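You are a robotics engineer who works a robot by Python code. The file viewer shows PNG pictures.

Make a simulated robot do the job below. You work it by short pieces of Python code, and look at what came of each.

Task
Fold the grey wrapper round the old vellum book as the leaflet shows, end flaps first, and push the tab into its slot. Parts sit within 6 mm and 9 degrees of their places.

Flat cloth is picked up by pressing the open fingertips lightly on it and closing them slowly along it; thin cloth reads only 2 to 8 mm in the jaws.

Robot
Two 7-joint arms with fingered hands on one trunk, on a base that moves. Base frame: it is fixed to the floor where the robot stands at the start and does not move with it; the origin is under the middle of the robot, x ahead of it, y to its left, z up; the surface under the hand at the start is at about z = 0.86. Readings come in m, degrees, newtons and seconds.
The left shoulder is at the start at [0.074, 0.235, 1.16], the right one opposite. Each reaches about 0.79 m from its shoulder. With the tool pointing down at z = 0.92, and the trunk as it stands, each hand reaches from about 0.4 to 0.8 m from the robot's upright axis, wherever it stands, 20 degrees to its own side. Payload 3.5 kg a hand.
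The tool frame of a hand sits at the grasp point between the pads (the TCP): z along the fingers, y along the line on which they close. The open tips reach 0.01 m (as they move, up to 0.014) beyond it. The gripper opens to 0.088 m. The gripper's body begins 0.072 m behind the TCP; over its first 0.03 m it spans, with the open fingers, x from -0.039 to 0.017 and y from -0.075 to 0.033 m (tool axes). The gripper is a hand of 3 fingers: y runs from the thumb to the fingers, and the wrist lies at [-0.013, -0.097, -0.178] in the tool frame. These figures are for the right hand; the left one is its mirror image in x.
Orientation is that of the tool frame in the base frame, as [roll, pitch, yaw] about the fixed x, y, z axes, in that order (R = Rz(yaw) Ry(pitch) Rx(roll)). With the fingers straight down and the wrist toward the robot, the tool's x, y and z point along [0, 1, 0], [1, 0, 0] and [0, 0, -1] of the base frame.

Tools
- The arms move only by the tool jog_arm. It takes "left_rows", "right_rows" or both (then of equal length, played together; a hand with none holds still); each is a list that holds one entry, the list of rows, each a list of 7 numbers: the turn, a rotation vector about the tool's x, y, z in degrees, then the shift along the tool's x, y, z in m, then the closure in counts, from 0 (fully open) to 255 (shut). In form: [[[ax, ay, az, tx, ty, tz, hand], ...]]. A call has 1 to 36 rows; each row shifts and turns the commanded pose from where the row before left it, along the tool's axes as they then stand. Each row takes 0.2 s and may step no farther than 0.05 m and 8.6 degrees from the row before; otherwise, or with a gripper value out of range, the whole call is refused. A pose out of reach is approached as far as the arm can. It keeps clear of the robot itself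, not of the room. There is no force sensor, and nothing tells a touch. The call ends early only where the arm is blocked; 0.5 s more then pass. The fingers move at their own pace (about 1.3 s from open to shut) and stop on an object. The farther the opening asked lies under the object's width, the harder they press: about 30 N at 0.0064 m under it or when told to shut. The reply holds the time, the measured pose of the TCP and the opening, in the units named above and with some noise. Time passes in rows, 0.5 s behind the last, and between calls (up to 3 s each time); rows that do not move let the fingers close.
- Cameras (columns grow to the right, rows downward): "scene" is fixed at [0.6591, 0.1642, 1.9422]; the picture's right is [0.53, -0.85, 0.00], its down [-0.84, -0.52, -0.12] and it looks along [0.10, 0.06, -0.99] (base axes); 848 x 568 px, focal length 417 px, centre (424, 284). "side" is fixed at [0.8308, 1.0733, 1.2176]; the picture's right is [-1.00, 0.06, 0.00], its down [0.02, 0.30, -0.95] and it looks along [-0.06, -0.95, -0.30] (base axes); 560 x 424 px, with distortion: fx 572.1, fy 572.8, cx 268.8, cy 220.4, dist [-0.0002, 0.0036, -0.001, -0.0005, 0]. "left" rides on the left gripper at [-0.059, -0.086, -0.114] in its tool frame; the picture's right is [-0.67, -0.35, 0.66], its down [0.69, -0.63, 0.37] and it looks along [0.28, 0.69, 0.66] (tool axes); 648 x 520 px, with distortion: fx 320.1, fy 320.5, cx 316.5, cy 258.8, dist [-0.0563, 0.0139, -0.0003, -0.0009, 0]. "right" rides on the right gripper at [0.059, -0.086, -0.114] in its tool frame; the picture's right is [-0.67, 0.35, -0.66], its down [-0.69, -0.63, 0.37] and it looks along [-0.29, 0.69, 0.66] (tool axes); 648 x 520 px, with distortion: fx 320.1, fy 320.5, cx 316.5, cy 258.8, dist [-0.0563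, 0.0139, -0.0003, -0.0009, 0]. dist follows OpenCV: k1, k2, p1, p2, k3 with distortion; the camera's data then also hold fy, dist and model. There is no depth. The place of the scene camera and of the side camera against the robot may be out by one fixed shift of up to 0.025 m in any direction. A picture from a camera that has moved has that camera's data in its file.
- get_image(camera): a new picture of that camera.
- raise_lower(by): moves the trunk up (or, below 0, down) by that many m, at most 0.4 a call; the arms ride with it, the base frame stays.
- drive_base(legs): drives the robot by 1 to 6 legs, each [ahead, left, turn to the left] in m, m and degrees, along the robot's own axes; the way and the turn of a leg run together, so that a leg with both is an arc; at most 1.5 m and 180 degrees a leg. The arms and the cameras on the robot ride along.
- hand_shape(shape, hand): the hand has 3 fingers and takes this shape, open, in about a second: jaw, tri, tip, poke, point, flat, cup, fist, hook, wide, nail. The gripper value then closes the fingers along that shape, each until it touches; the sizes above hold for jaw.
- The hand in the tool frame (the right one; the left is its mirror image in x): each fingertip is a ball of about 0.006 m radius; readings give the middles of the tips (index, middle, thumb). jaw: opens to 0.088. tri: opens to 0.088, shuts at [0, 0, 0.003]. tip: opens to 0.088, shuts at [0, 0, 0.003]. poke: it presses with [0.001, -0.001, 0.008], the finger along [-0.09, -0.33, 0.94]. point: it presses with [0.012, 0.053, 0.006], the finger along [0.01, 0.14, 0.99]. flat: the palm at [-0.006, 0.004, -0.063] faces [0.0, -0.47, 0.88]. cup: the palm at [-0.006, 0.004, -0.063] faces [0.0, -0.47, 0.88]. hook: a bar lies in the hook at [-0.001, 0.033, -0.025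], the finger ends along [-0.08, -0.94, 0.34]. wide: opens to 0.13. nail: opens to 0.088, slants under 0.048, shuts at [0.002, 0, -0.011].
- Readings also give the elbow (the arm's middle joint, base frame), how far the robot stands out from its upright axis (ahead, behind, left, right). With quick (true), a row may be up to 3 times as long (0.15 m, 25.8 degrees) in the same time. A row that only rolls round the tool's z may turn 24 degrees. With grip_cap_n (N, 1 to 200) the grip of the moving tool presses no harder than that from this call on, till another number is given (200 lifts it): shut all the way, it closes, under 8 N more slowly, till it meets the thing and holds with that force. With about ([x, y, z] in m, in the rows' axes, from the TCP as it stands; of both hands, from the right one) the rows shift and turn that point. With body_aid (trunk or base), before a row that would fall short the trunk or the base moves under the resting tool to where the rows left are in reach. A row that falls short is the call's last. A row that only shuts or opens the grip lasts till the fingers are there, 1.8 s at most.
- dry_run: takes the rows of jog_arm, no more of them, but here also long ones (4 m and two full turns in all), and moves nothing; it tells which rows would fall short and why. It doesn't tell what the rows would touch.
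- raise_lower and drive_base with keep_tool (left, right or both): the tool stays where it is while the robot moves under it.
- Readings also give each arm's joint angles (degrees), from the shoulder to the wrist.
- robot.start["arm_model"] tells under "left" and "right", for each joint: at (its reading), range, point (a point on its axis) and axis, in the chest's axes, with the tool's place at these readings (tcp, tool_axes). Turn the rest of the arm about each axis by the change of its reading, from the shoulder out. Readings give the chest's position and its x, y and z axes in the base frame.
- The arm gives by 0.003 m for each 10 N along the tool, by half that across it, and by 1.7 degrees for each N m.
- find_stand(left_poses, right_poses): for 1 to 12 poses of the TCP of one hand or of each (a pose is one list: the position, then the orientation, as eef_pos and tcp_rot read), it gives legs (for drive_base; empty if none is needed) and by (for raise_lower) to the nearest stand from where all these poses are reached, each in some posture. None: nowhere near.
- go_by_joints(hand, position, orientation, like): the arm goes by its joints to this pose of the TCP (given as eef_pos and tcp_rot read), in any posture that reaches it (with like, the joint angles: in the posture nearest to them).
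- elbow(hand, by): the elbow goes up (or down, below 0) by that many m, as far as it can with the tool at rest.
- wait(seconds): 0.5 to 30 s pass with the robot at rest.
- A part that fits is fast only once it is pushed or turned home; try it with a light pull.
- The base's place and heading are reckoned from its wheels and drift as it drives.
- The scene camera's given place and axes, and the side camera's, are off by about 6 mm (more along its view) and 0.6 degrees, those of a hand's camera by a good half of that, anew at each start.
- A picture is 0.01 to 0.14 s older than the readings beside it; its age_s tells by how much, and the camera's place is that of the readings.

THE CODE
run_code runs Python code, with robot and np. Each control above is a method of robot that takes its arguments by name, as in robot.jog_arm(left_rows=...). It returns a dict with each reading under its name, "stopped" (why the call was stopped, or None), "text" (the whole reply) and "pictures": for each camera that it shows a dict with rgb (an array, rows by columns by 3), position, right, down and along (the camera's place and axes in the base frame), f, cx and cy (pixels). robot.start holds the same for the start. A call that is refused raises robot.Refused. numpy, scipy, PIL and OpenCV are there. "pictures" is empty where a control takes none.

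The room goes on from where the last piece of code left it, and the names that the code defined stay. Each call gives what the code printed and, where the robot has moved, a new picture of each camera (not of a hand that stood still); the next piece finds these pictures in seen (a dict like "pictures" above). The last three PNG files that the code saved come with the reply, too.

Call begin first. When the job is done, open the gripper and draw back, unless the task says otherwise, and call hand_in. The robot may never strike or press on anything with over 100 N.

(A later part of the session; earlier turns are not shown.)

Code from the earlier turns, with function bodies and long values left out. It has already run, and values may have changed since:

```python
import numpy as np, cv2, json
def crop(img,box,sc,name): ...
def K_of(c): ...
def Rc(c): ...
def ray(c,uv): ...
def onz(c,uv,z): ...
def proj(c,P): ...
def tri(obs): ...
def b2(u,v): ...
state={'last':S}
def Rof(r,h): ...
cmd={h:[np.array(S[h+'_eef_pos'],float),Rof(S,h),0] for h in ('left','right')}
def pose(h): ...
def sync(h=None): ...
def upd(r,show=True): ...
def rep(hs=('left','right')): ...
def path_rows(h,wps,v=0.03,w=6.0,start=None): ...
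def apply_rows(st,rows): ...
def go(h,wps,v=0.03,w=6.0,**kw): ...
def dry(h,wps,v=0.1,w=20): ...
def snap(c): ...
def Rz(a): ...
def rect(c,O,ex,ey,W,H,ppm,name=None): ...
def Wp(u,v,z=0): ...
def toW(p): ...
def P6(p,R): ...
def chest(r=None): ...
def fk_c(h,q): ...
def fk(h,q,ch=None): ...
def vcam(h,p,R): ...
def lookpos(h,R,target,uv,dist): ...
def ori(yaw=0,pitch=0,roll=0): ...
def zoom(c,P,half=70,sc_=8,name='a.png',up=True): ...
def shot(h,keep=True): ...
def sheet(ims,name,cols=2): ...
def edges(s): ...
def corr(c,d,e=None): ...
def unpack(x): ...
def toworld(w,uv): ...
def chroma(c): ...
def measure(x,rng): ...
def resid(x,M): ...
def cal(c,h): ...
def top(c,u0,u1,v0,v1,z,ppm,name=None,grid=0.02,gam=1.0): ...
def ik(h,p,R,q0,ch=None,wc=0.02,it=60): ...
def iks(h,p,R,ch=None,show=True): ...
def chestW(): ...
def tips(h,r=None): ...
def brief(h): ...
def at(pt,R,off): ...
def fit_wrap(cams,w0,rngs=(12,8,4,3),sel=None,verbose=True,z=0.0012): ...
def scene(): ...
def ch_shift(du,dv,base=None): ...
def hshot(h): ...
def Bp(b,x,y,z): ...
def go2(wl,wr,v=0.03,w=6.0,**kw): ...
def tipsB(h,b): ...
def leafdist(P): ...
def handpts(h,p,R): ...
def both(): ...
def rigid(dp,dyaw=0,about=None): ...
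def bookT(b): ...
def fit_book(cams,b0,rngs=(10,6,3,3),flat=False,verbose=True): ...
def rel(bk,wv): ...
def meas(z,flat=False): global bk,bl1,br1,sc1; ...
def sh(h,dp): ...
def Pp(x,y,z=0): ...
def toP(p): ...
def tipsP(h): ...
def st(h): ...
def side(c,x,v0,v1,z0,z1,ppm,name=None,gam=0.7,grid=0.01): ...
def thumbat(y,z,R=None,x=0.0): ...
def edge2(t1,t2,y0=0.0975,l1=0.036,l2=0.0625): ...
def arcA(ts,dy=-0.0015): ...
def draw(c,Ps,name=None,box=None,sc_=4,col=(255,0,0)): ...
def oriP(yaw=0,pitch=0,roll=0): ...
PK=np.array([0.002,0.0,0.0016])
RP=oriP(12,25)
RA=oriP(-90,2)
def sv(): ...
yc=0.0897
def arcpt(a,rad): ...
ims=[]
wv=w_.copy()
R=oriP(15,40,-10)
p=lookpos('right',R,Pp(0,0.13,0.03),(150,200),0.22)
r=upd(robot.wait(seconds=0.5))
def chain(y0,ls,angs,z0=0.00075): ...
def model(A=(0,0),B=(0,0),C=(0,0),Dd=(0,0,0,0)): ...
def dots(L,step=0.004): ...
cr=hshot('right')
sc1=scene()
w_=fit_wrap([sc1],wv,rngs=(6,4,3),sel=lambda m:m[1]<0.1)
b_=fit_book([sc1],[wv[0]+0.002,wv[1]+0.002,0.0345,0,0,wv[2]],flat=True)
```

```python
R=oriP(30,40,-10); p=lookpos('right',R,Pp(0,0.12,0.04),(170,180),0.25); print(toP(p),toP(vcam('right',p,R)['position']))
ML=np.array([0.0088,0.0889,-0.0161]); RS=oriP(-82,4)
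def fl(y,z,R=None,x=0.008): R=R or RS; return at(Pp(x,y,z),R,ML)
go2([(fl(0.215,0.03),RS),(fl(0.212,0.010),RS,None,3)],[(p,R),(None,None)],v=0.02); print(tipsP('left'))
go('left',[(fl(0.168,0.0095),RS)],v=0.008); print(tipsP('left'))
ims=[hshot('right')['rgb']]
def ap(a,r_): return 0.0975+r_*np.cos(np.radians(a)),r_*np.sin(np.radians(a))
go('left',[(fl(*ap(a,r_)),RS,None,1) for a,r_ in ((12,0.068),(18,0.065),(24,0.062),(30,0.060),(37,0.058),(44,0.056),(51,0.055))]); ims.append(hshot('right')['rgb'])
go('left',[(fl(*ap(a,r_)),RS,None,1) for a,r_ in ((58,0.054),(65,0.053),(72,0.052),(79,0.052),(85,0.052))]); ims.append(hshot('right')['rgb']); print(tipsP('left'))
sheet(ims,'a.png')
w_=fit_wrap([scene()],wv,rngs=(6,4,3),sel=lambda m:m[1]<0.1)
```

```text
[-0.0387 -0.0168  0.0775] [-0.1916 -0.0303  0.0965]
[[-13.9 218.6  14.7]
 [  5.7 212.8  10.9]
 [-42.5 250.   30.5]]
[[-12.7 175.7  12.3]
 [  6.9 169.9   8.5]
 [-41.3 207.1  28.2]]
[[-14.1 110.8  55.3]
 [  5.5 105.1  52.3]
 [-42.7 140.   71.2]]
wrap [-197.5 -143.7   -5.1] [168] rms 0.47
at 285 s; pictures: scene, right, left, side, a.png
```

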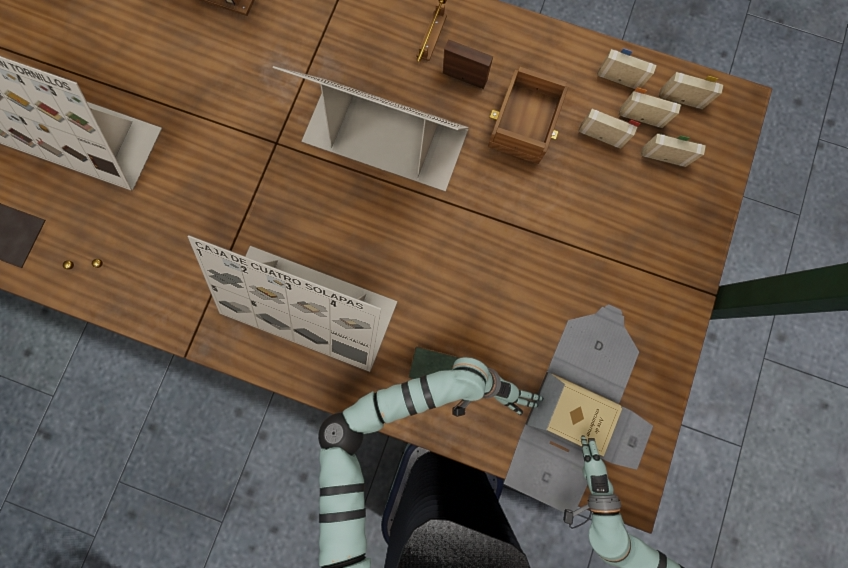

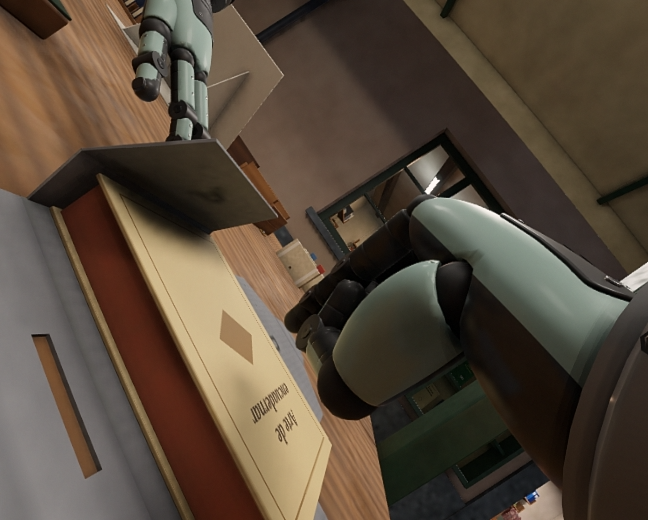

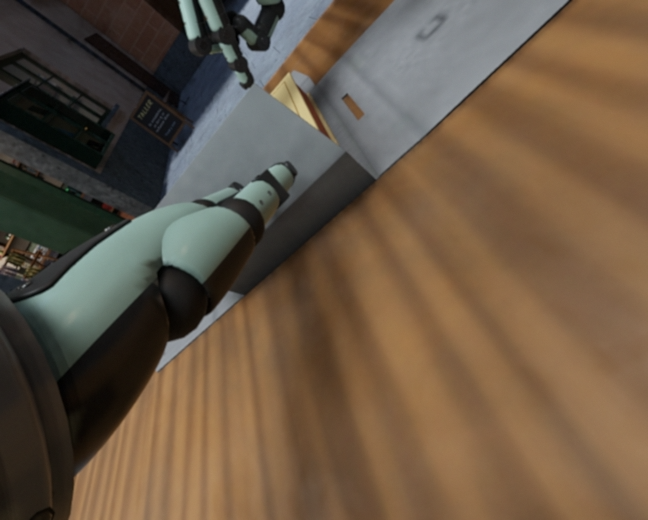

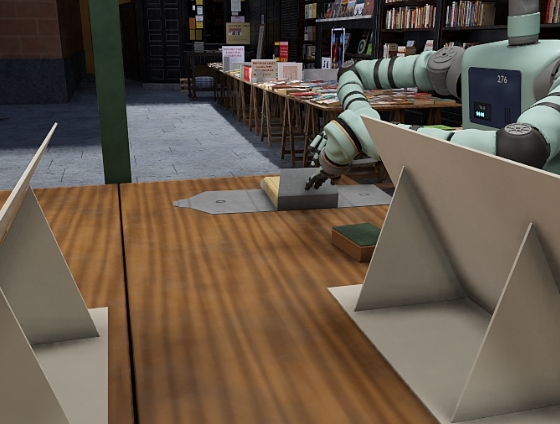

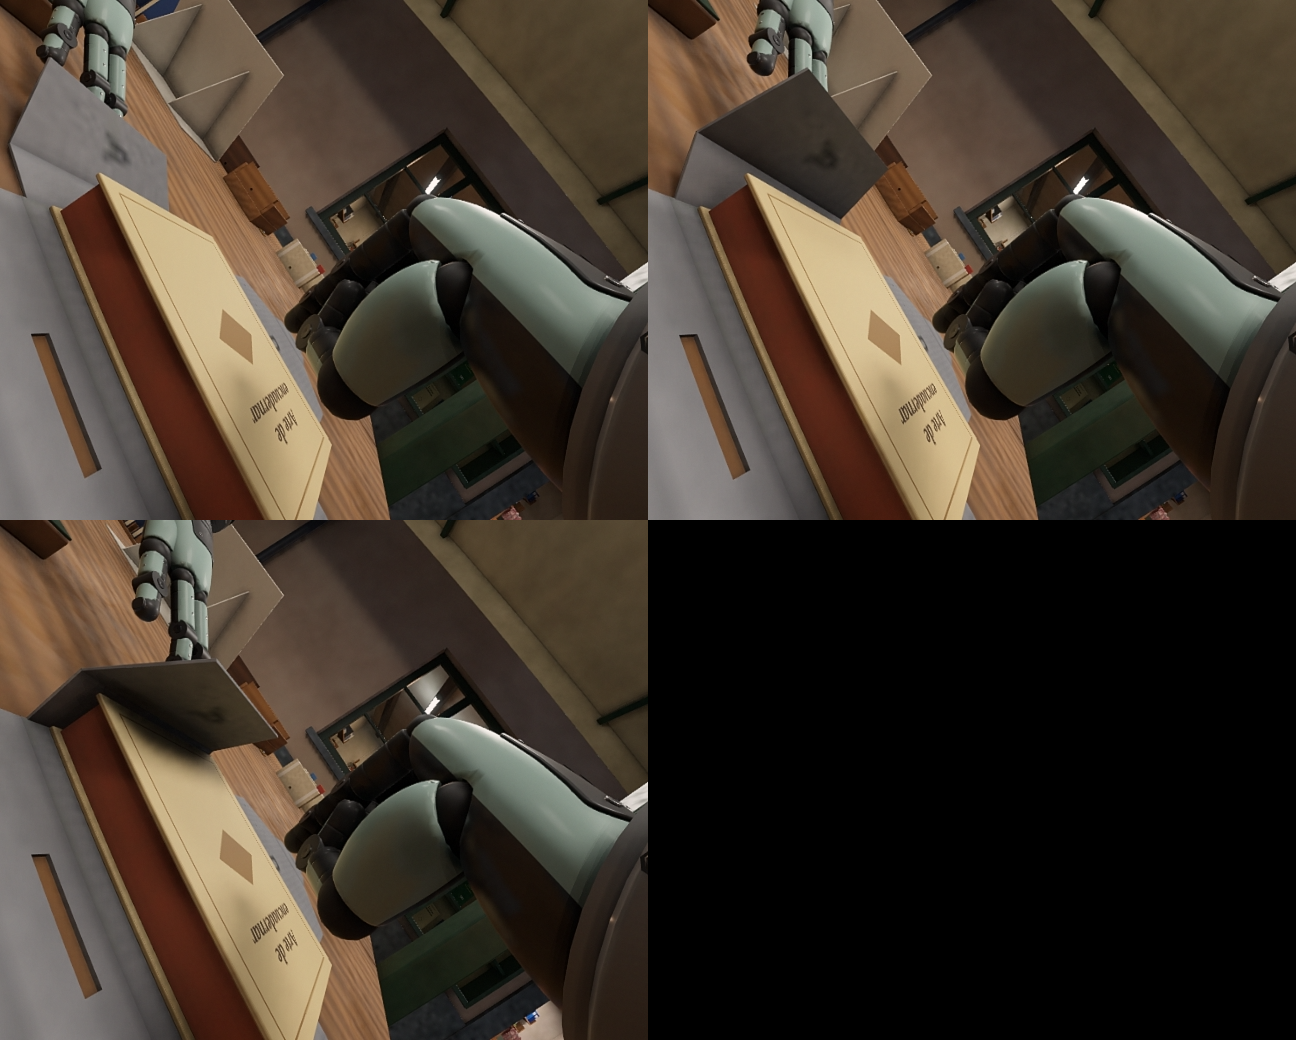

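```python
ims=[]
go('left',[(fl(y,z),RS,None,1) for y,z in ((0.097,0.053),(0.092,0.053),(0.087,0.053),(0.082,0.052))]); ims.append(side(hshot('right'),-0.066,0.01,0.15,-0.01,0.09,4500)); print(tipsP('left')[1])
go('left',[(fl(y,z),RS,None,1) for y,z in ((0.078,0.050),(0.075,0.047),(0.073,0.044),(0.072,0.041))]); ims.append(side(hshot('right'),-0.066,0.01,0.15,-0.01,0.09,4500)); print(tipsP('left')[1]); st('left')
sheet(ims,'a.png')
w_=fit_wrap([scene()],wv,rngs=(6,4,3),sel=lambda m:m[1]<0.1)
```

```text
[ 5.5 83.9 53. ]
[ 6.3 73.4 45.7]
l cmdP [-12.9 157.5  18.7] err [-2.   2.1 -1. ] rot [-0.5 -0.3 -0. ] idx [-14.   79.9  44.4] thumb [-42.6 109.2  60.1] tool [ -9.8  80.8 -20.5] [-34.   49.1 -38.8]
wrap [-197.5 -143.7   -5.1] [167] rms 0.47
at 288 s; pictures: scene, left, side, a.png
```

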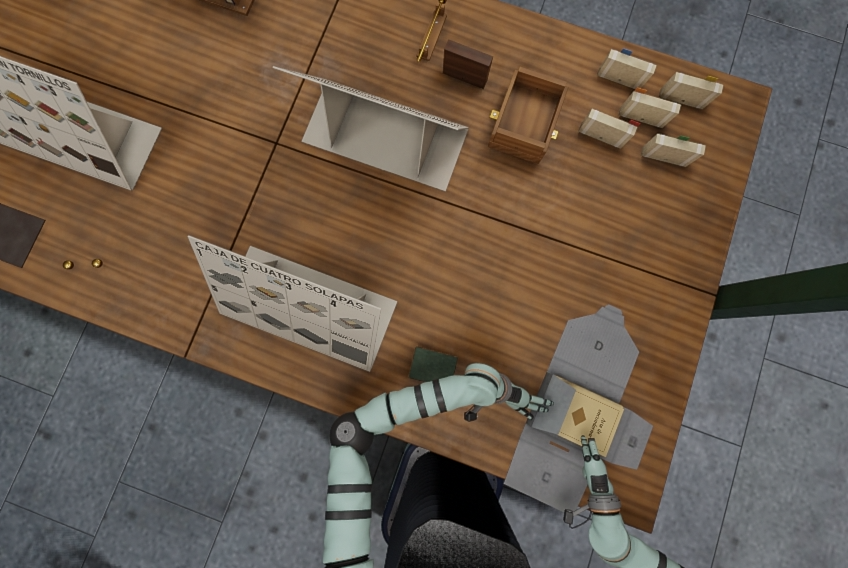

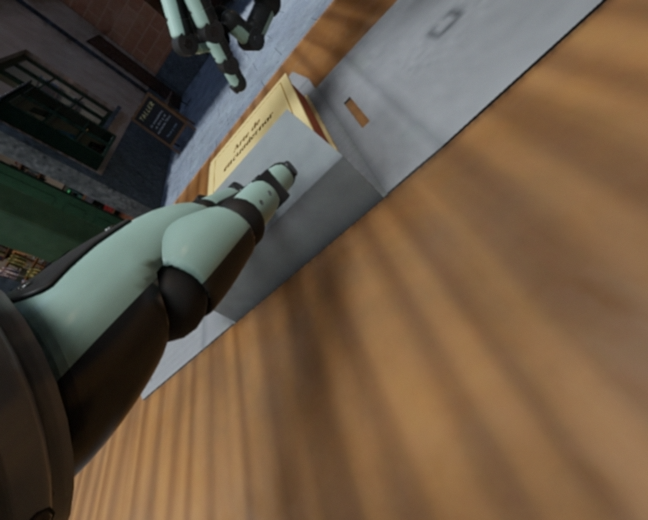

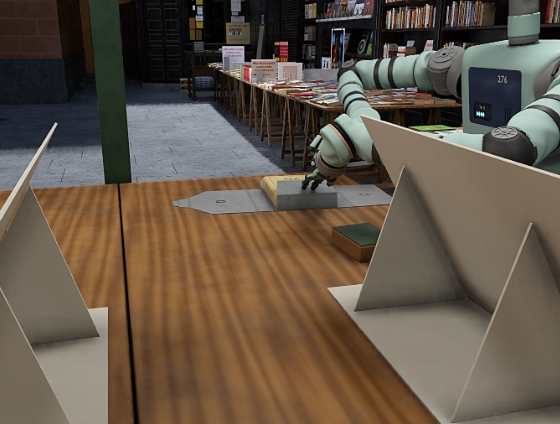

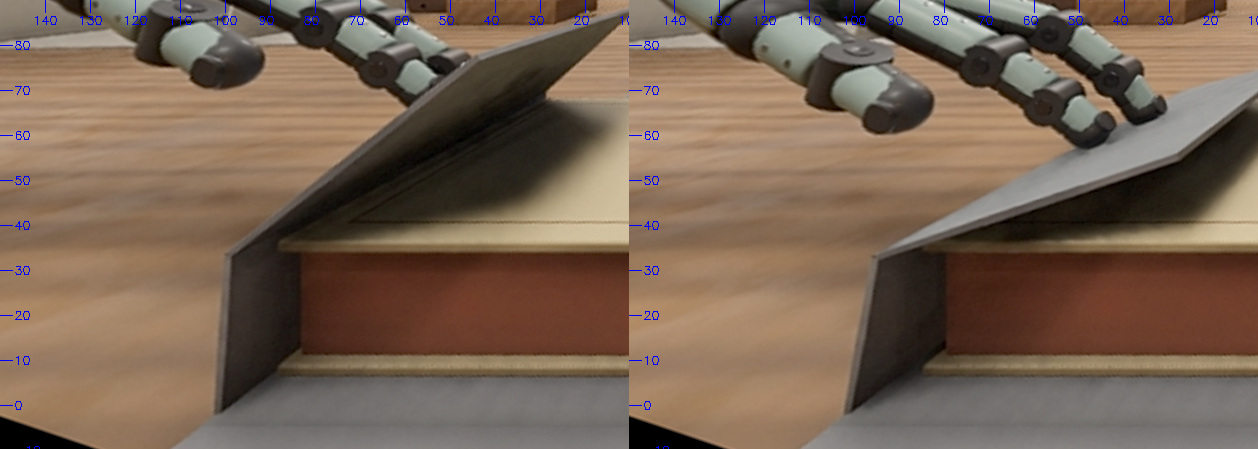

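```python
ims=[]
def sva(): return side(hshot('right'),-0.066,0.01,0.15,-0.01,0.09,4500)
go('left',[(fl(y,z),RS,None,1) for y,z in ((0.073,0.039),(0.074,0.037),(0.075,0.035))]); ims.append(sva()); print(tipsP('left')[:2]); st('left')
go('left',[(fl(0.076,0.033),RS,None,2)]); ims.append(sva()); print(tipsP('left')[:2]); st('left')
upd(robot.wait(seconds=1.0))
go('left',[(fl(0.085,0.06),RS),(fl(0.13,0.09),RS)],v=0.01); ims.append(sva())
upd(robot.wait(seconds=3.0)); ims.append(sva())
sheet(ims,'a.png')
sc1=scene(); w_=fit_wrap([sc1],wv,rngs=(6,4,3),sel=lambda m:m[1]<0.1); b_=fit_book([sc1],[wv[0]+0.002,wv[1]-0.005,0.0345,0,0,wv[2]],flat=True); print(rel(b_,w_))
```

```text
[[-13.9  82.6  42.7]
 [  6.7  73.6  43. ]]
l cmdP [-12.9 160.5  12.7] err [-1.6  1.5  2.3] rot [-0.6 -0.4 -0.1] idx [-13.9  82.6  42.7] thumb [-42.3 111.8  57.4] tool [-10.   80.6 -21.4] [-34.   49.1 -38.8]
[[-13.1  82.2  40.3]
 [  6.5  75.7  38.6]]
l cmdP [-12.9 161.5  10.7] err [-1.2  0.2  2.3] rot [-1.4 -0.5 -0. ] idx [-13.1  82.2  40.3] thumb [-41.8 112.1  56. ] tool [ -9.8  81.  -19.8] [-34.   49.1 -38.8]
wrap [-197.5 -143.7   -5.1] [164] rms 0.45
book [-195.8 -146.8   34.5    0.     0.    -5.3] [114] rms 0.18
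[ 2.  -3.  -0.2]
at 296 s; pictures: scene, left, side, a.png
```

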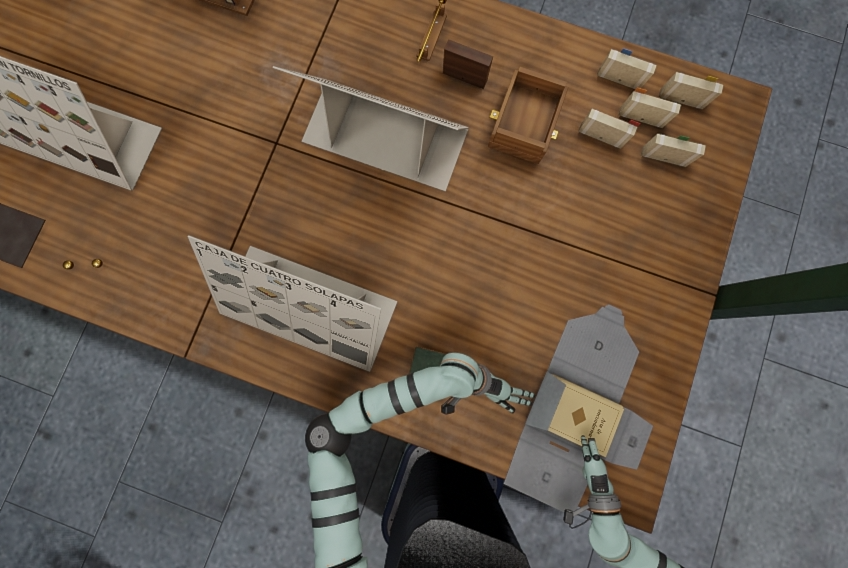

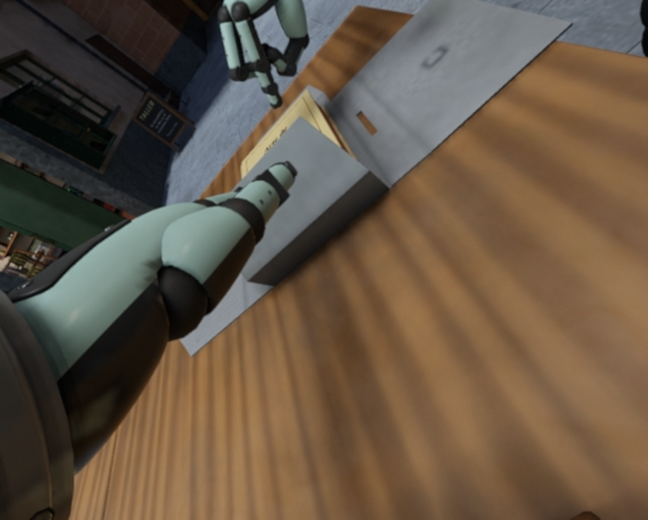

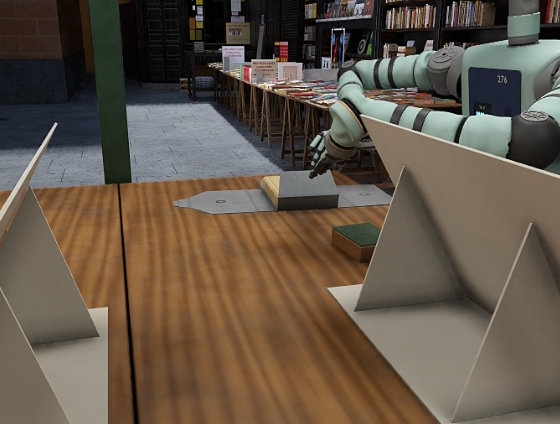

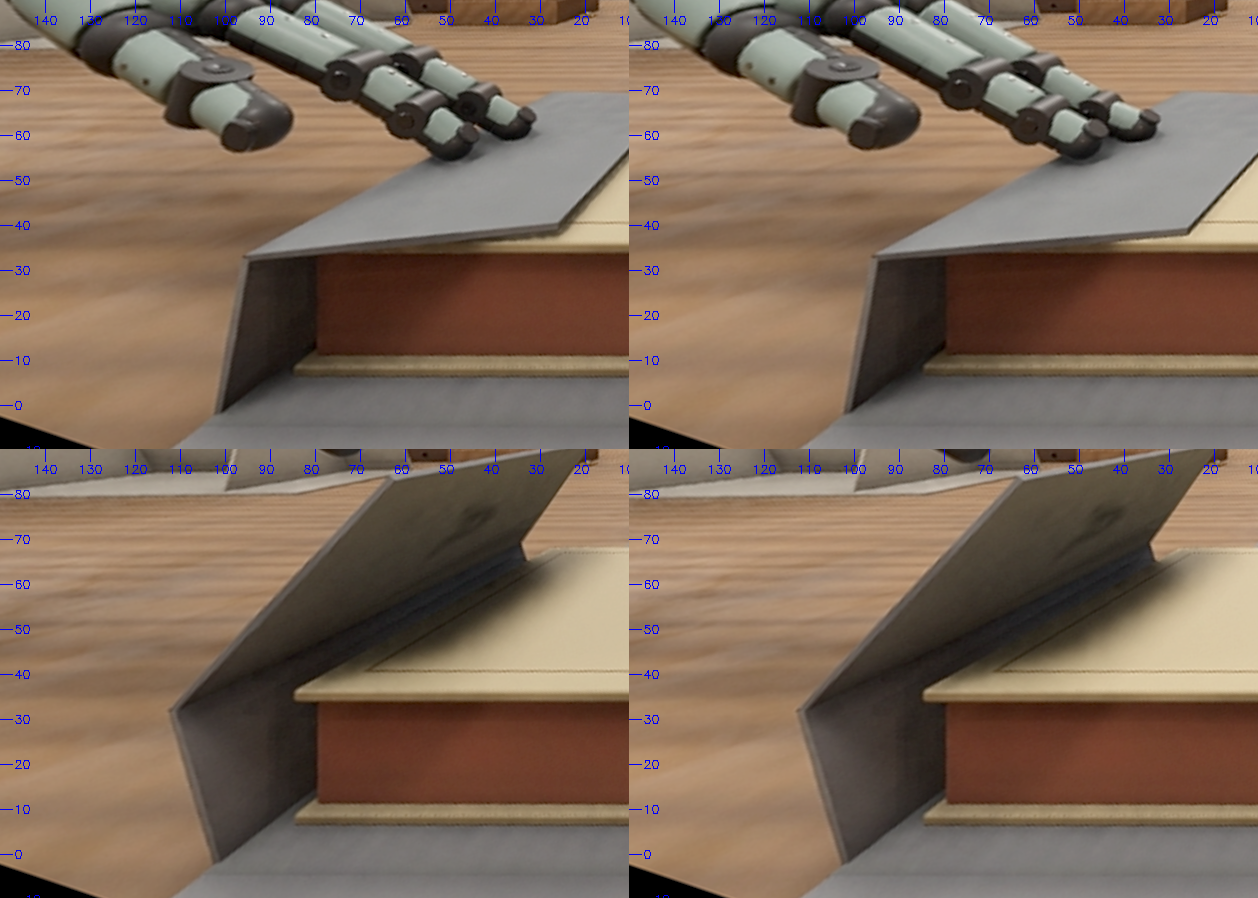

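```python
wv=w_.copy()
go('right',[(Pp(-0.05,-0.15,0.12),oriP(45,15))])
upd(robot.hand_shape(shape='nail',hand='right')); cmd['right'][2]=0; sync('right')
RB=oriP(90,2); THR=np.array([0.001,-0.0298,-0.0117])
def thR(y,z,x=0.0): return at(Pp(x,-y,z),RB,THR)
wps=[(thR(0.215,0.06),RB,120),(thR(0.21,0.02),RB,120)]
t=dry('right',wps+[(thR(0.19,0.006),RB,120),(thR(0.15,0.07),RB,120)]); print(t)
if t.startswith('every'):
    go('right',wps+[(None,None,None,3)],v=0.025); st('right'); rep(['right']); print(toW(state['last']['right_elbow']))
    go('left',[(fl(0.085,0.085),RS),(fl(0.078,0.055),RS),(fl(0.076,0.040),RS),(fl(0.076,0.032),RS,None,3)],v=0.008); st('left')
```

```text
every row is in reach
right fingertips at the last pose, as now bent (base frame): [[0.707, -0.324, 0.918], [0.722, -0.375, 0.959], [0.72, -0.419, 0.915]]
r cmdP [   1.  -179.8    9.3] err [-0.1 -1.3 -0.4] rot [ 0.1 -0.   0.3] idx [  -0.4 -152.6   19.7] thumb [   0.7 -211.8   19. ] tool [ 1.3 28.9 -9.7] [  0.5 -30.3 -11.2]
right p [ 0.7218 -0.4322  0.8689] rot [177.9, 0.0, -172.3] open 0.0462 err mm [ 0.2 -1.3 -0.4] deg 0.32 q [70.8, 76.3, -79.0, 81.7, 155.6, -68.6, -66.3] elb [0.5045, -0.6504, 1.1458]
t 303.2 base [0.1595, -0.2291, 12.3] chest [0.1785, -0.2268, 1.1461] [0.9671, 0.208, -0.1467]
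[-0.4719 -0.4903  0.2858]
l cmdP [-13.1 161.4   9.7] err [-2.2  0.4  1.8] rot [-0.8 -0.2 -0.1] idx [-14.6  81.7  40.3] thumb [-42.8 111.6  54.2] tool [-10.3  81.4 -22.1] [-34.   49.1 -38.8]
at 307 s; pictures: scene, right, left, side
```

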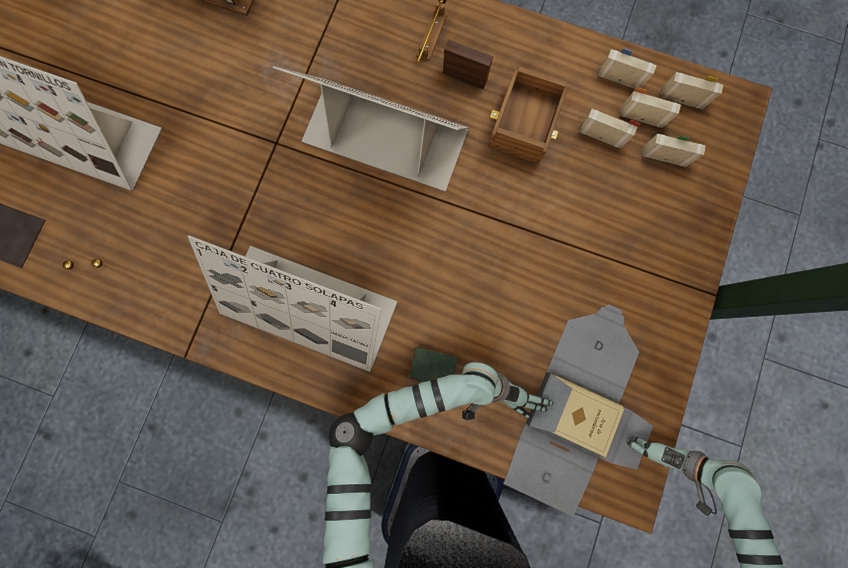

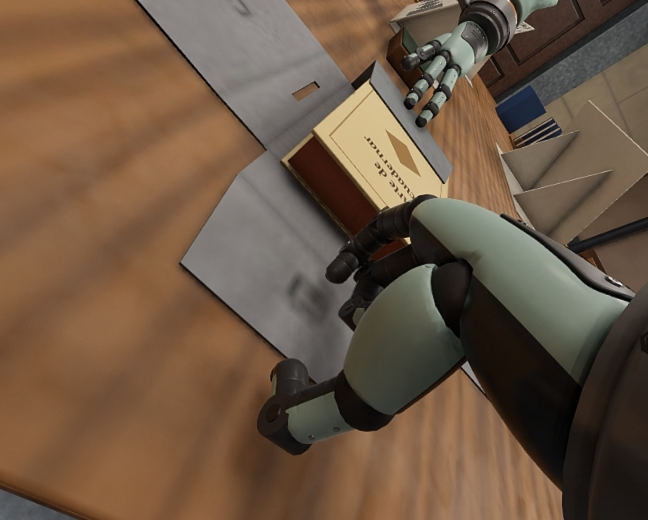

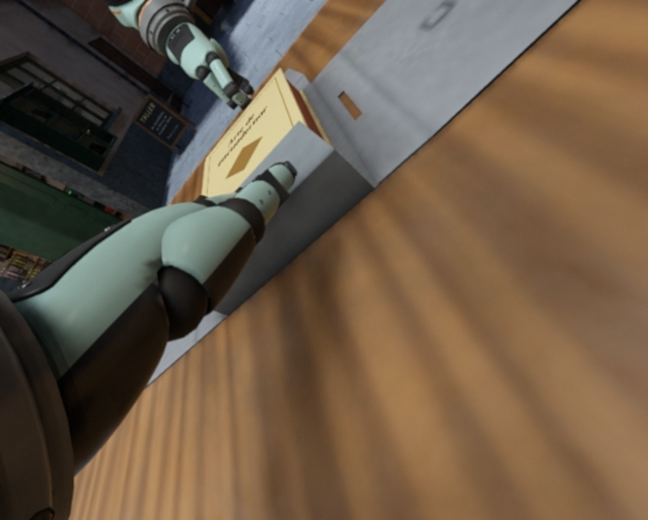

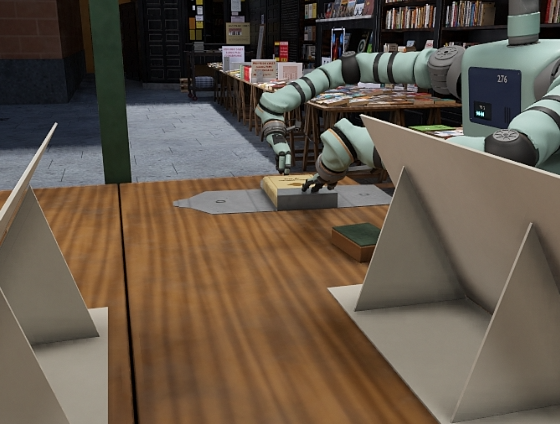

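```python
RB=oriP(90,3)
go('left',[(fl(0.075,0.030),RS,None,2)]); st('left')
go('right',[(thR(0.206,0.011),RB,120,3)]); st('right')
go('right',[(thR(0.205,0.006),RB,120,3)]); st('right')
go('right',[(thR(0.193,0.006),RB,120,6)]); st('right')
ims=[hshot('right')['rgb']]
w_=fit_wrap([scene()],wv,rngs=(6,4,3),sel=lambda m:abs(m[1])<0.1)
for y,z in ((0.192,0.012),(0.190,0.019),(0.187,0.027)):
    go('right',[(thR(y,z),RB,120,3)]); st('right'); ims.append(hshot('right')['rgb'])
sheet(ims,'a.png')
w_=fit_wrap([scene()],w_,rngs=(6,4,3),sel=lambda m:abs(m[1])<0.1)
```

```text
l cmdP [-13.1 160.4   7.7] err [-1.9  1.3  3.2] rot [-1.7 -0.4 -0. ] idx [-14.3  82.1  40.9] thumb [-42.6 112.2  54.2] tool [-10.3  81.4 -22.1] [-34.   49.1 -38.8]
r cmdP [   1.  -175.6    0.9] err [-1.8 -1.3  0.6] rot [-0.2 -0.5  0.5] idx [  -2.3 -148.7   12.6] thumb [  -1.  -207.9   11.2] tool [ 1.3 28.9 -9.7] [  0.5 -30.3 -11.2]
r cmdP [   1.  -174.6   -4.1] err [-0.9 -2.4  1.8] rot [-0.3 -0.5  0.4] idx [  -1.3 -148.7    8.7] thumb [  -0.  -207.9    7.5] tool [ 1.3 28.9 -9.7] [  0.5 -30.3 -11.2]
r cmdP [   1.  -162.6   -4.1] err [ 0.2 -4.1  2.1] rot [-0.4 -0.5  0.3] idx [   0.  -138.3    9. ] thumb [   1.6 -197.6    7.8] tool [ 1.3 28.9 -9.7] [  0.  -30.4 -11.2]
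wrap [-196.8 -143.4   -5.1] [137] rms 0.47
r cmdP [   1.  -161.6    1.9] err [-0.4 -5.   0.1] rot [-0.2 -0.5  0.3] idx [  -0.5 -138.2   13.1] thumb [   1.2 -197.5   11.7] tool [ 1.3 28.9 -9.7] [  0.  -30.4 -11.2]
r cmdP [   1.  -159.6    8.9] err [ 0.  -4.8  1.5] rot [-0.3 -0.5  0.2] idx [  -0.  -136.    21.4] thumb [   1.  -194.8   19.2] tool [ 1.3 28.9 -9.7] [  0.5 -29.9 -10.2]
r cmdP [   1.  -156.6   16.9] err [-0.4 -4.5  0.1] rot [-0.3 -0.5  0.2] idx [  -0.5 -132.8   28. ] thumb [   0.5 -191.5   25.8] tool [ 1.3 28.9 -9.7] [  0.5 -29.9 -10.2]
wrap [-196.4 -139.9   -5. ] [137] rms 0.48
at 315 s; pictures: scene, right, side, a.png
```

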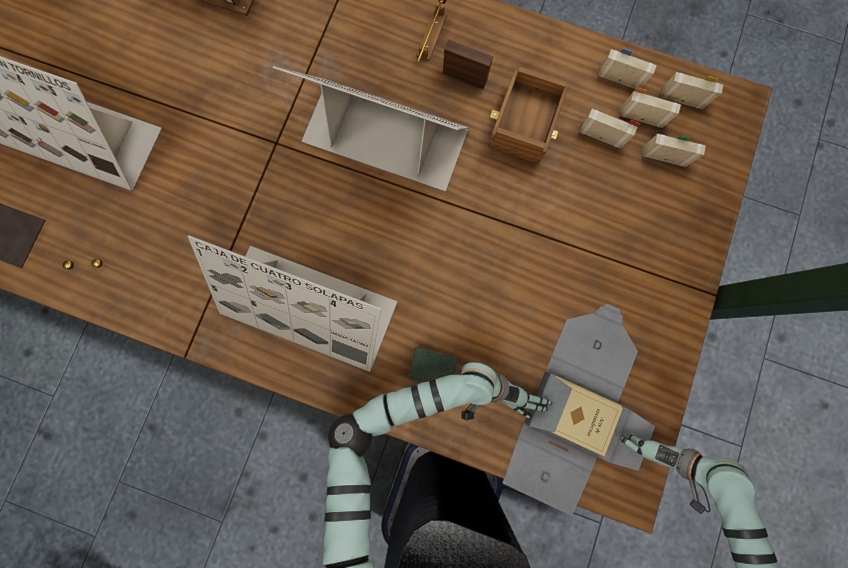

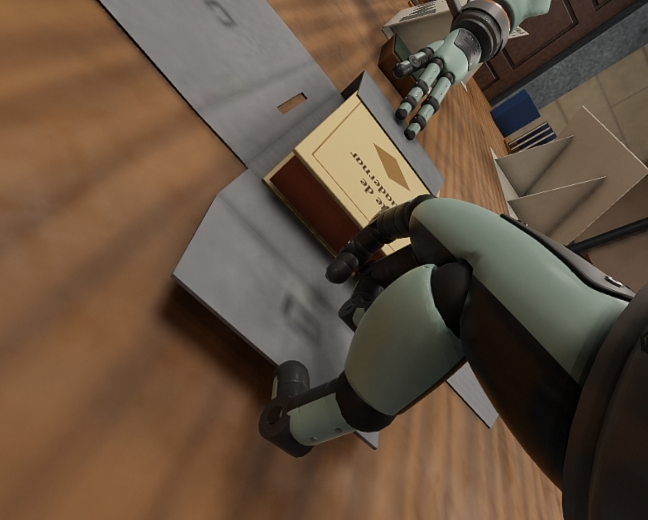

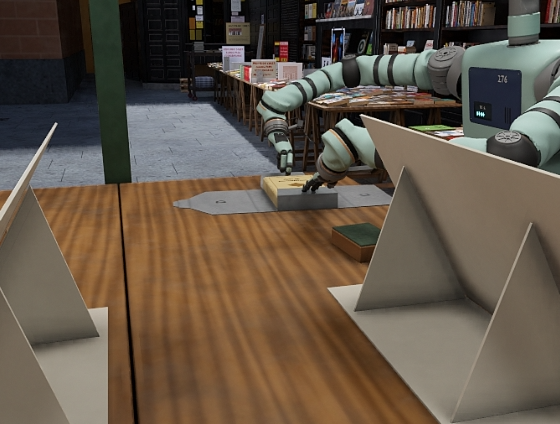

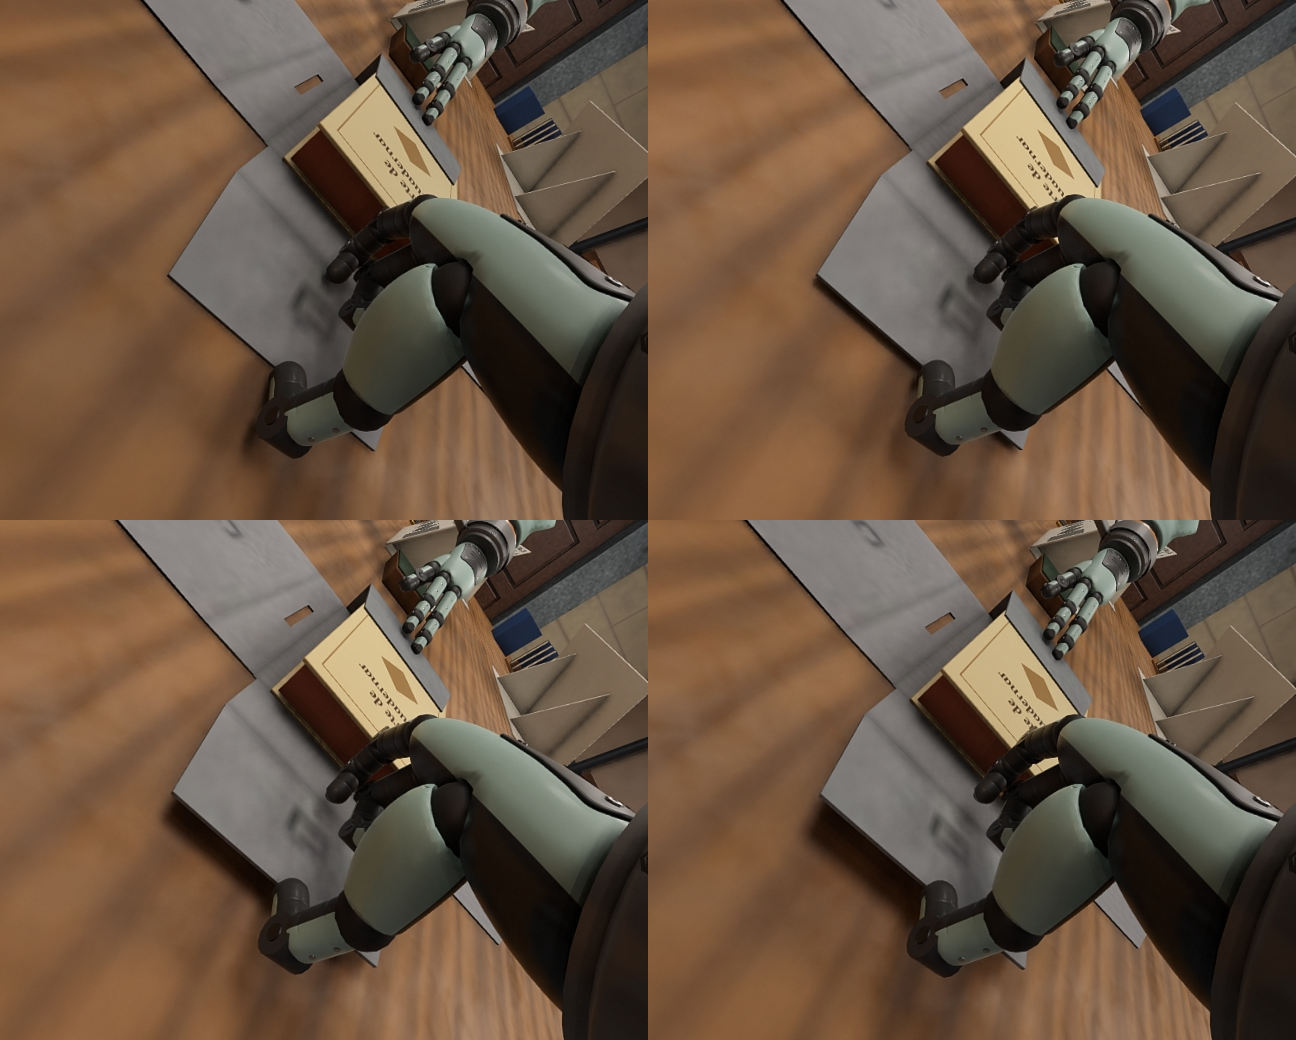

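```python
go('right',[(thR(y,z),RB,120,1) for y,z in ((0.185,0.031),(0.1825,0.0355),(0.180,0.040),(0.177,0.0445),(0.1735,0.0485),(0.170,0.052))]); st('right'); ims=[hshot('right')['rgb']]
go('right',[(thR(0.20,0.062),RB,120),(thR(0.215,0.075),RB,120)],v=0.01); ims.append(hshot('right')['rgb']); sheet(ims,'a.png')
w_=fit_wrap([scene()],w_,rngs=(6,4,3),sel=lambda m:abs(m[1])<0.1)
```

```text
r cmdP [   1.  -139.6   41.9] err [-1.1 -3.   1.9] rot [-0.3 -0.5  0.3] idx [  -1.4 -114.3   54.8] thumb [   0.  -171.4   54.8] tool [ 1.3 28.9 -9.7] [  0.2 -28.1 -12.3]
wrap [-196.4 -139.2   -5.1] [138] rms 0.49
at 319 s; pictures: scene, right, side, a.png
```

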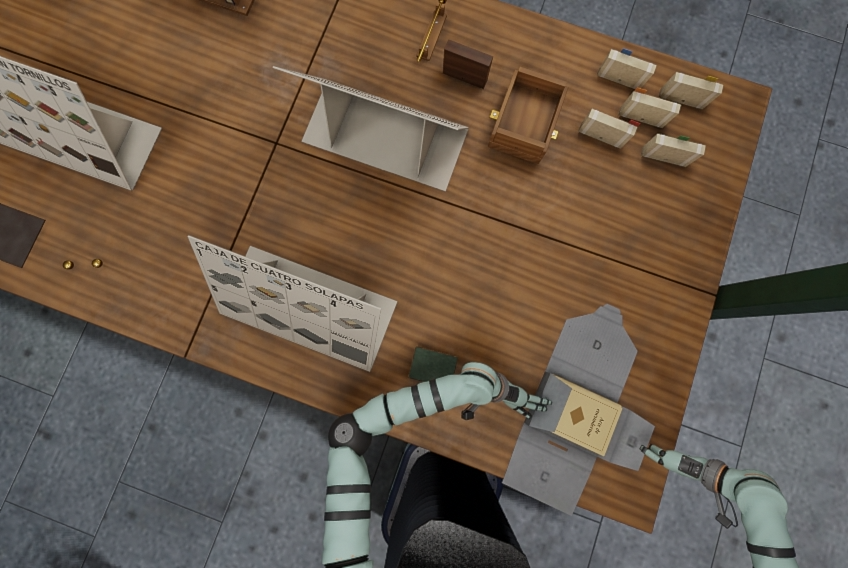

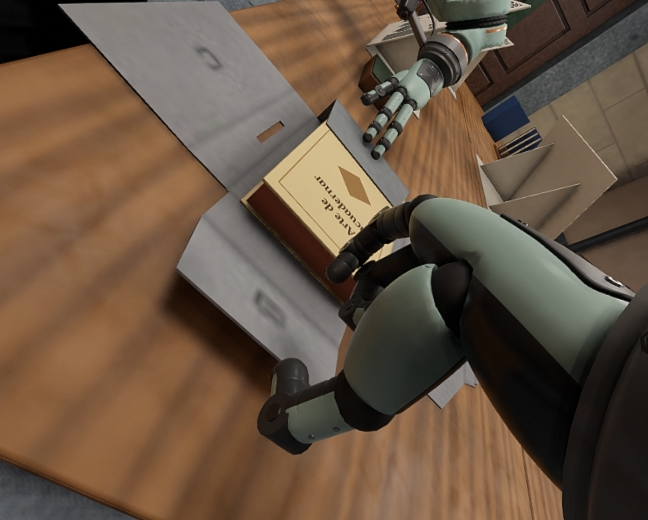

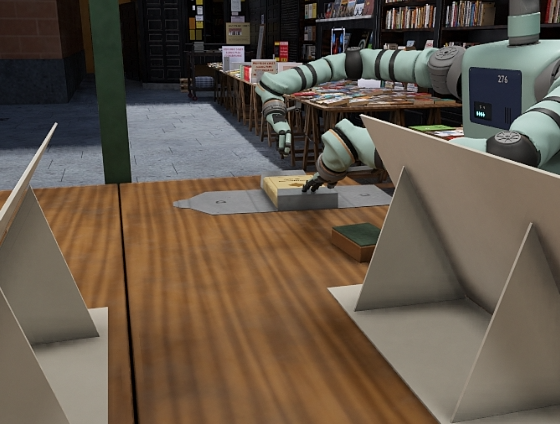

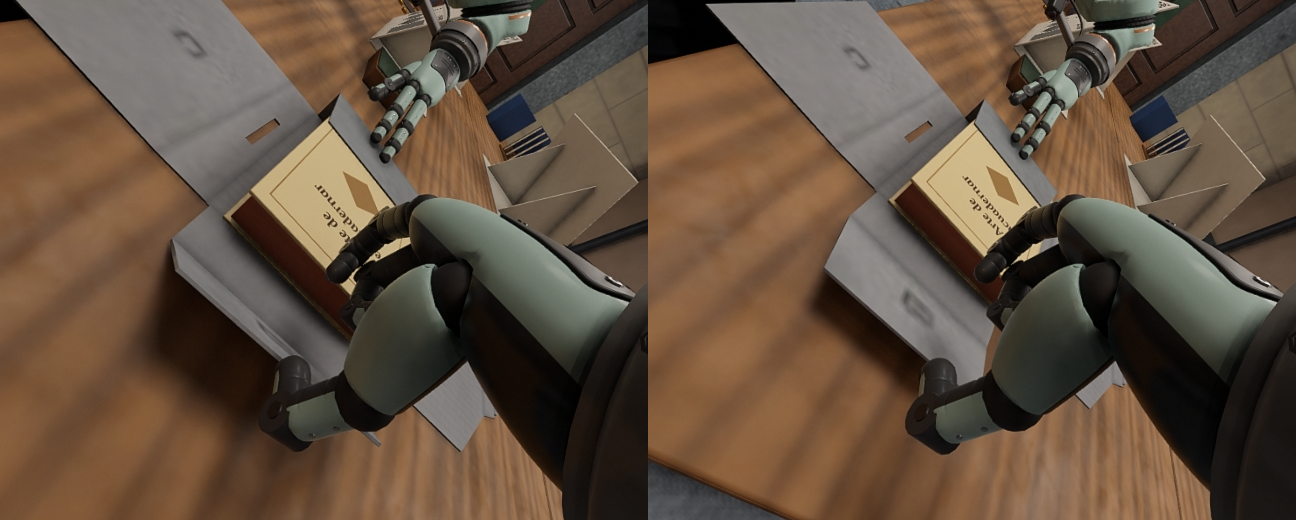

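```python
wv=w_.copy()
go2([(fl(0.09,0.06),RS),(fl(0.13,0.10),RS)],[(sh('right',[0,-0.03,0.01]),None),(sh('right',[0,-0.08,0.0]),oriP(82,4))],v=0.015)
upd(robot.hand_shape(shape='flat',hand='right')); cmd['right'][2]=0
upd(robot.hand_shape(shape='poke',hand='left')); cmd['left'][2]=0; sync()
R=oriP(-20,38,10); p=lookpos('left',R,Pp(0,-0.10,0.04),(470,180),0.27); print(toP(p),toP(vcam('left',p,R)['position']))
wps=[(Pp(-0.10,0.16,0.16),oriP(-40,20)),(p+[0,0,0.04],R),(p,R)]
t=dry('left',wps); print(t)
if t.startswith('every'): go('left',wps)
r=upd(robot.wait(seconds=0.5)); print(r['right_fingertips']); rep(); print(toW(r['left_elbow']),toW(r['right_elbow']))
sc1=scene(); w_=fit_wrap([sc1],wv,rngs=(6,4,3),sel=lambda m:abs(m[1])<0.1); b_=fit_book([sc1],[wv[0]+0.002,wv[1]-0.003,0.0345,0,0,wv[2]],flat=True); print(rel(b_,w_))
_=side(hshot('left'),-0.066,-0.21,0.13,-0.02,0.09,4000,'a.png')
```

```text
[-0.0764  0.0385  0.0877] [-0.2281  0.0241  0.1142]
every row is in reach
left fingertips at the last pose, as now bent (base frame): [[0.623, -0.221, 0.947], [0.595, -0.211, 0.975], [0.597, -0.23, 0.972]]
[[0.0105, 0.0796, -0.021], [-0.0089, 0.0889, -0.0164], [0.0341, 0.0482, -0.0389]]
left p [ 0.6183 -0.22    0.9497] rot [142.1, -10.0, 77.5] open 0.0002 err mm [ 1.4 -0.3  2. ] deg 0.14 q [64.6, 21.7, -72.9, 120.5, 19.2, -104.8, 100.8] elb [0.4283, 0.1053, 0.9944]
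right p [ 0.74   -0.5145  0.9242] rot [176.0, 0.2, 179.6] open 0.0807 err mm [0.5 0.  0.4] deg 0.0 q [56.8, 81.3, -53.7, 74.2, 156.9, -85.2, -57.1] elb [0.4713, -0.6791, 1.138]
t 327.3 base [0.1595, -0.2291, 12.3] chest [0.1775, -0.2271, 1.1458] [0.9672, 0.2082, -0.1459]
[-0.383   0.264   0.1344] [-0.5105 -0.5112  0.278 ]
wrap [-196.5 -139.    -5.1] [141] rms 0.46
book [-195.4 -142.4   34.5    0.     0.    -5.2] [128] rms 0.18
[ 1.4 -3.3 -0.1]
at 327 s; pictures: scene, right, left, side, a.png
```

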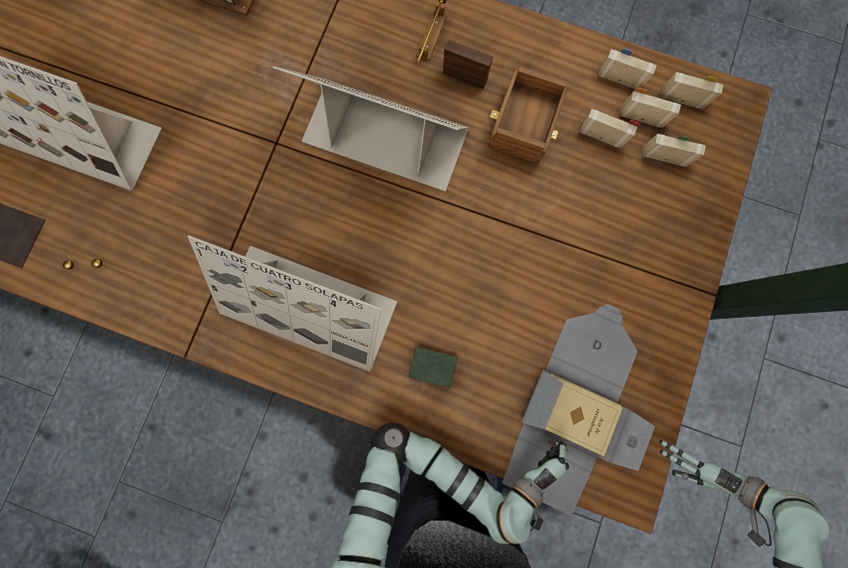

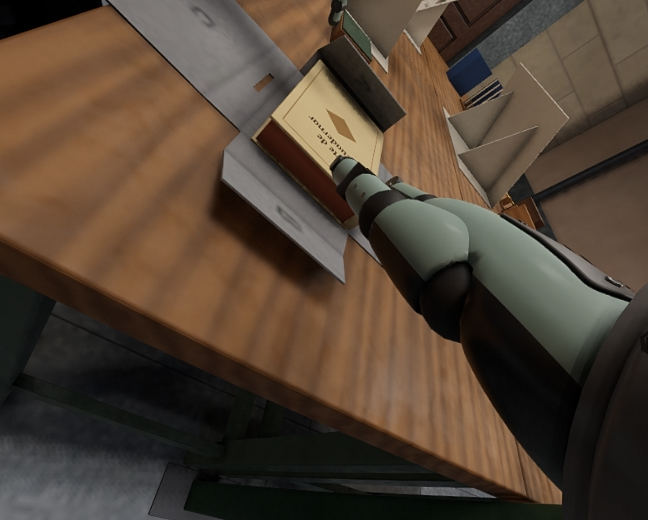

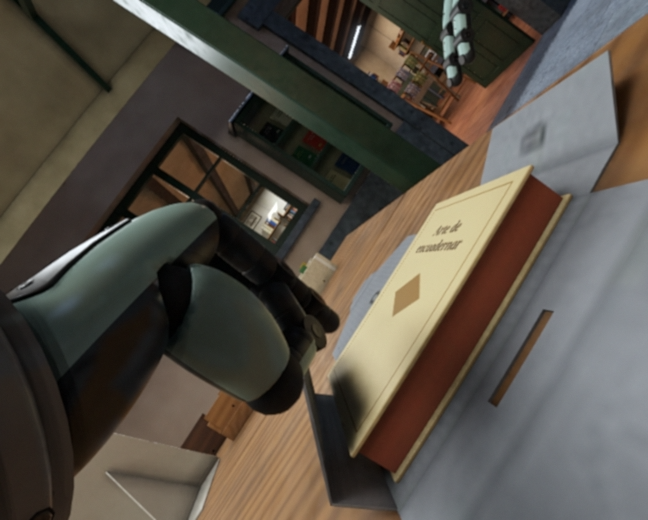

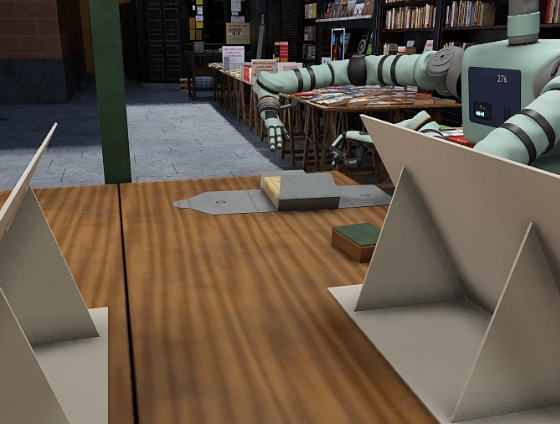

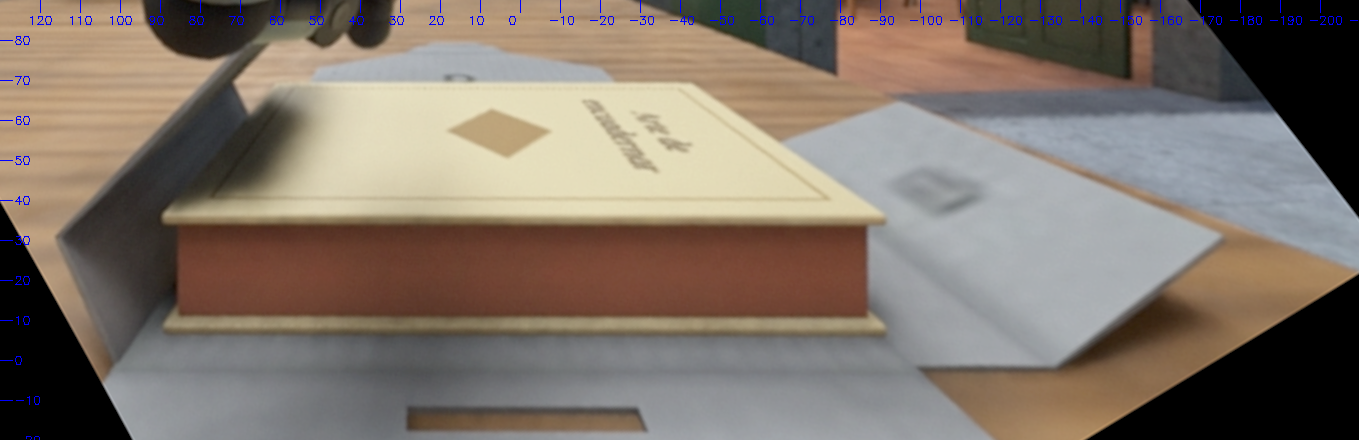

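```python
MR=np.array([-0.0089,0.0889,-0.0164]); RSR=oriP(82,4)
def fr(y,z,R=None,x=0.008): R=R or RSR; return at(Pp(x,-y,z),R,MR)
def svb(): return side(hshot('left'),-0.066,-0.19,0.0,-0.01,0.10,3500)
go('right',[(fr(0.21,0.03),RSR),(fr(0.205,0.011),RSR,None,3)],v=0.02); print(tipsP('right'))
go('right',[(fr(0.163,0.0095),RSR)],v=0.008); ims=[svb()]
go('right',[(fr(*ap(a,r_)),RSR,None,1) for a,r_ in ((13,0.064),(19,0.061),(25,0.058),(31,0.056),(38,0.054),(45,0.052),(52,0.050),(59,0.049),(66,0.048))]); ims.append(svb())
go('right',[(fr(*ap(a,r_)),RSR,None,1) for a,r_ in ((72,0.048),(78,0.048),(84,0.049),(90,0.050))]); ims.append(svb()); print(tipsP('right'))
go('right',[(fr(y,z),RSR,None,1) for y,z in ((0.092,0.051),(0.087,0.051),(0.082,0.050),(0.078,0.048))]); ims.append(svb()); print(tipsP('right'))
sheet(ims,'a.png')
sc1=scene(); w_=fit_wrap([sc1],wv,rngs=(6,4,3),sel=lambda m:abs(m[1])<0.1)
```

```text
[[ -13.6 -211.2   16.2]
 [   6.9 -204.3   12.3]
 [ -41.4 -240.2   31.8]]
[[ -12.9 -103.5   55.1]
 [   6.9  -97.4   52.2]
 [ -41.4 -133.8   71. ]]
[[ -13.2  -84.    54. ]
 [   6.6  -78.    51.2]
 [ -41.7 -114.4   69.8]]
wrap [-195.9 -132.    -5.2] [140] rms 0.44
at 336 s; pictures: scene, right, side, a.png
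```

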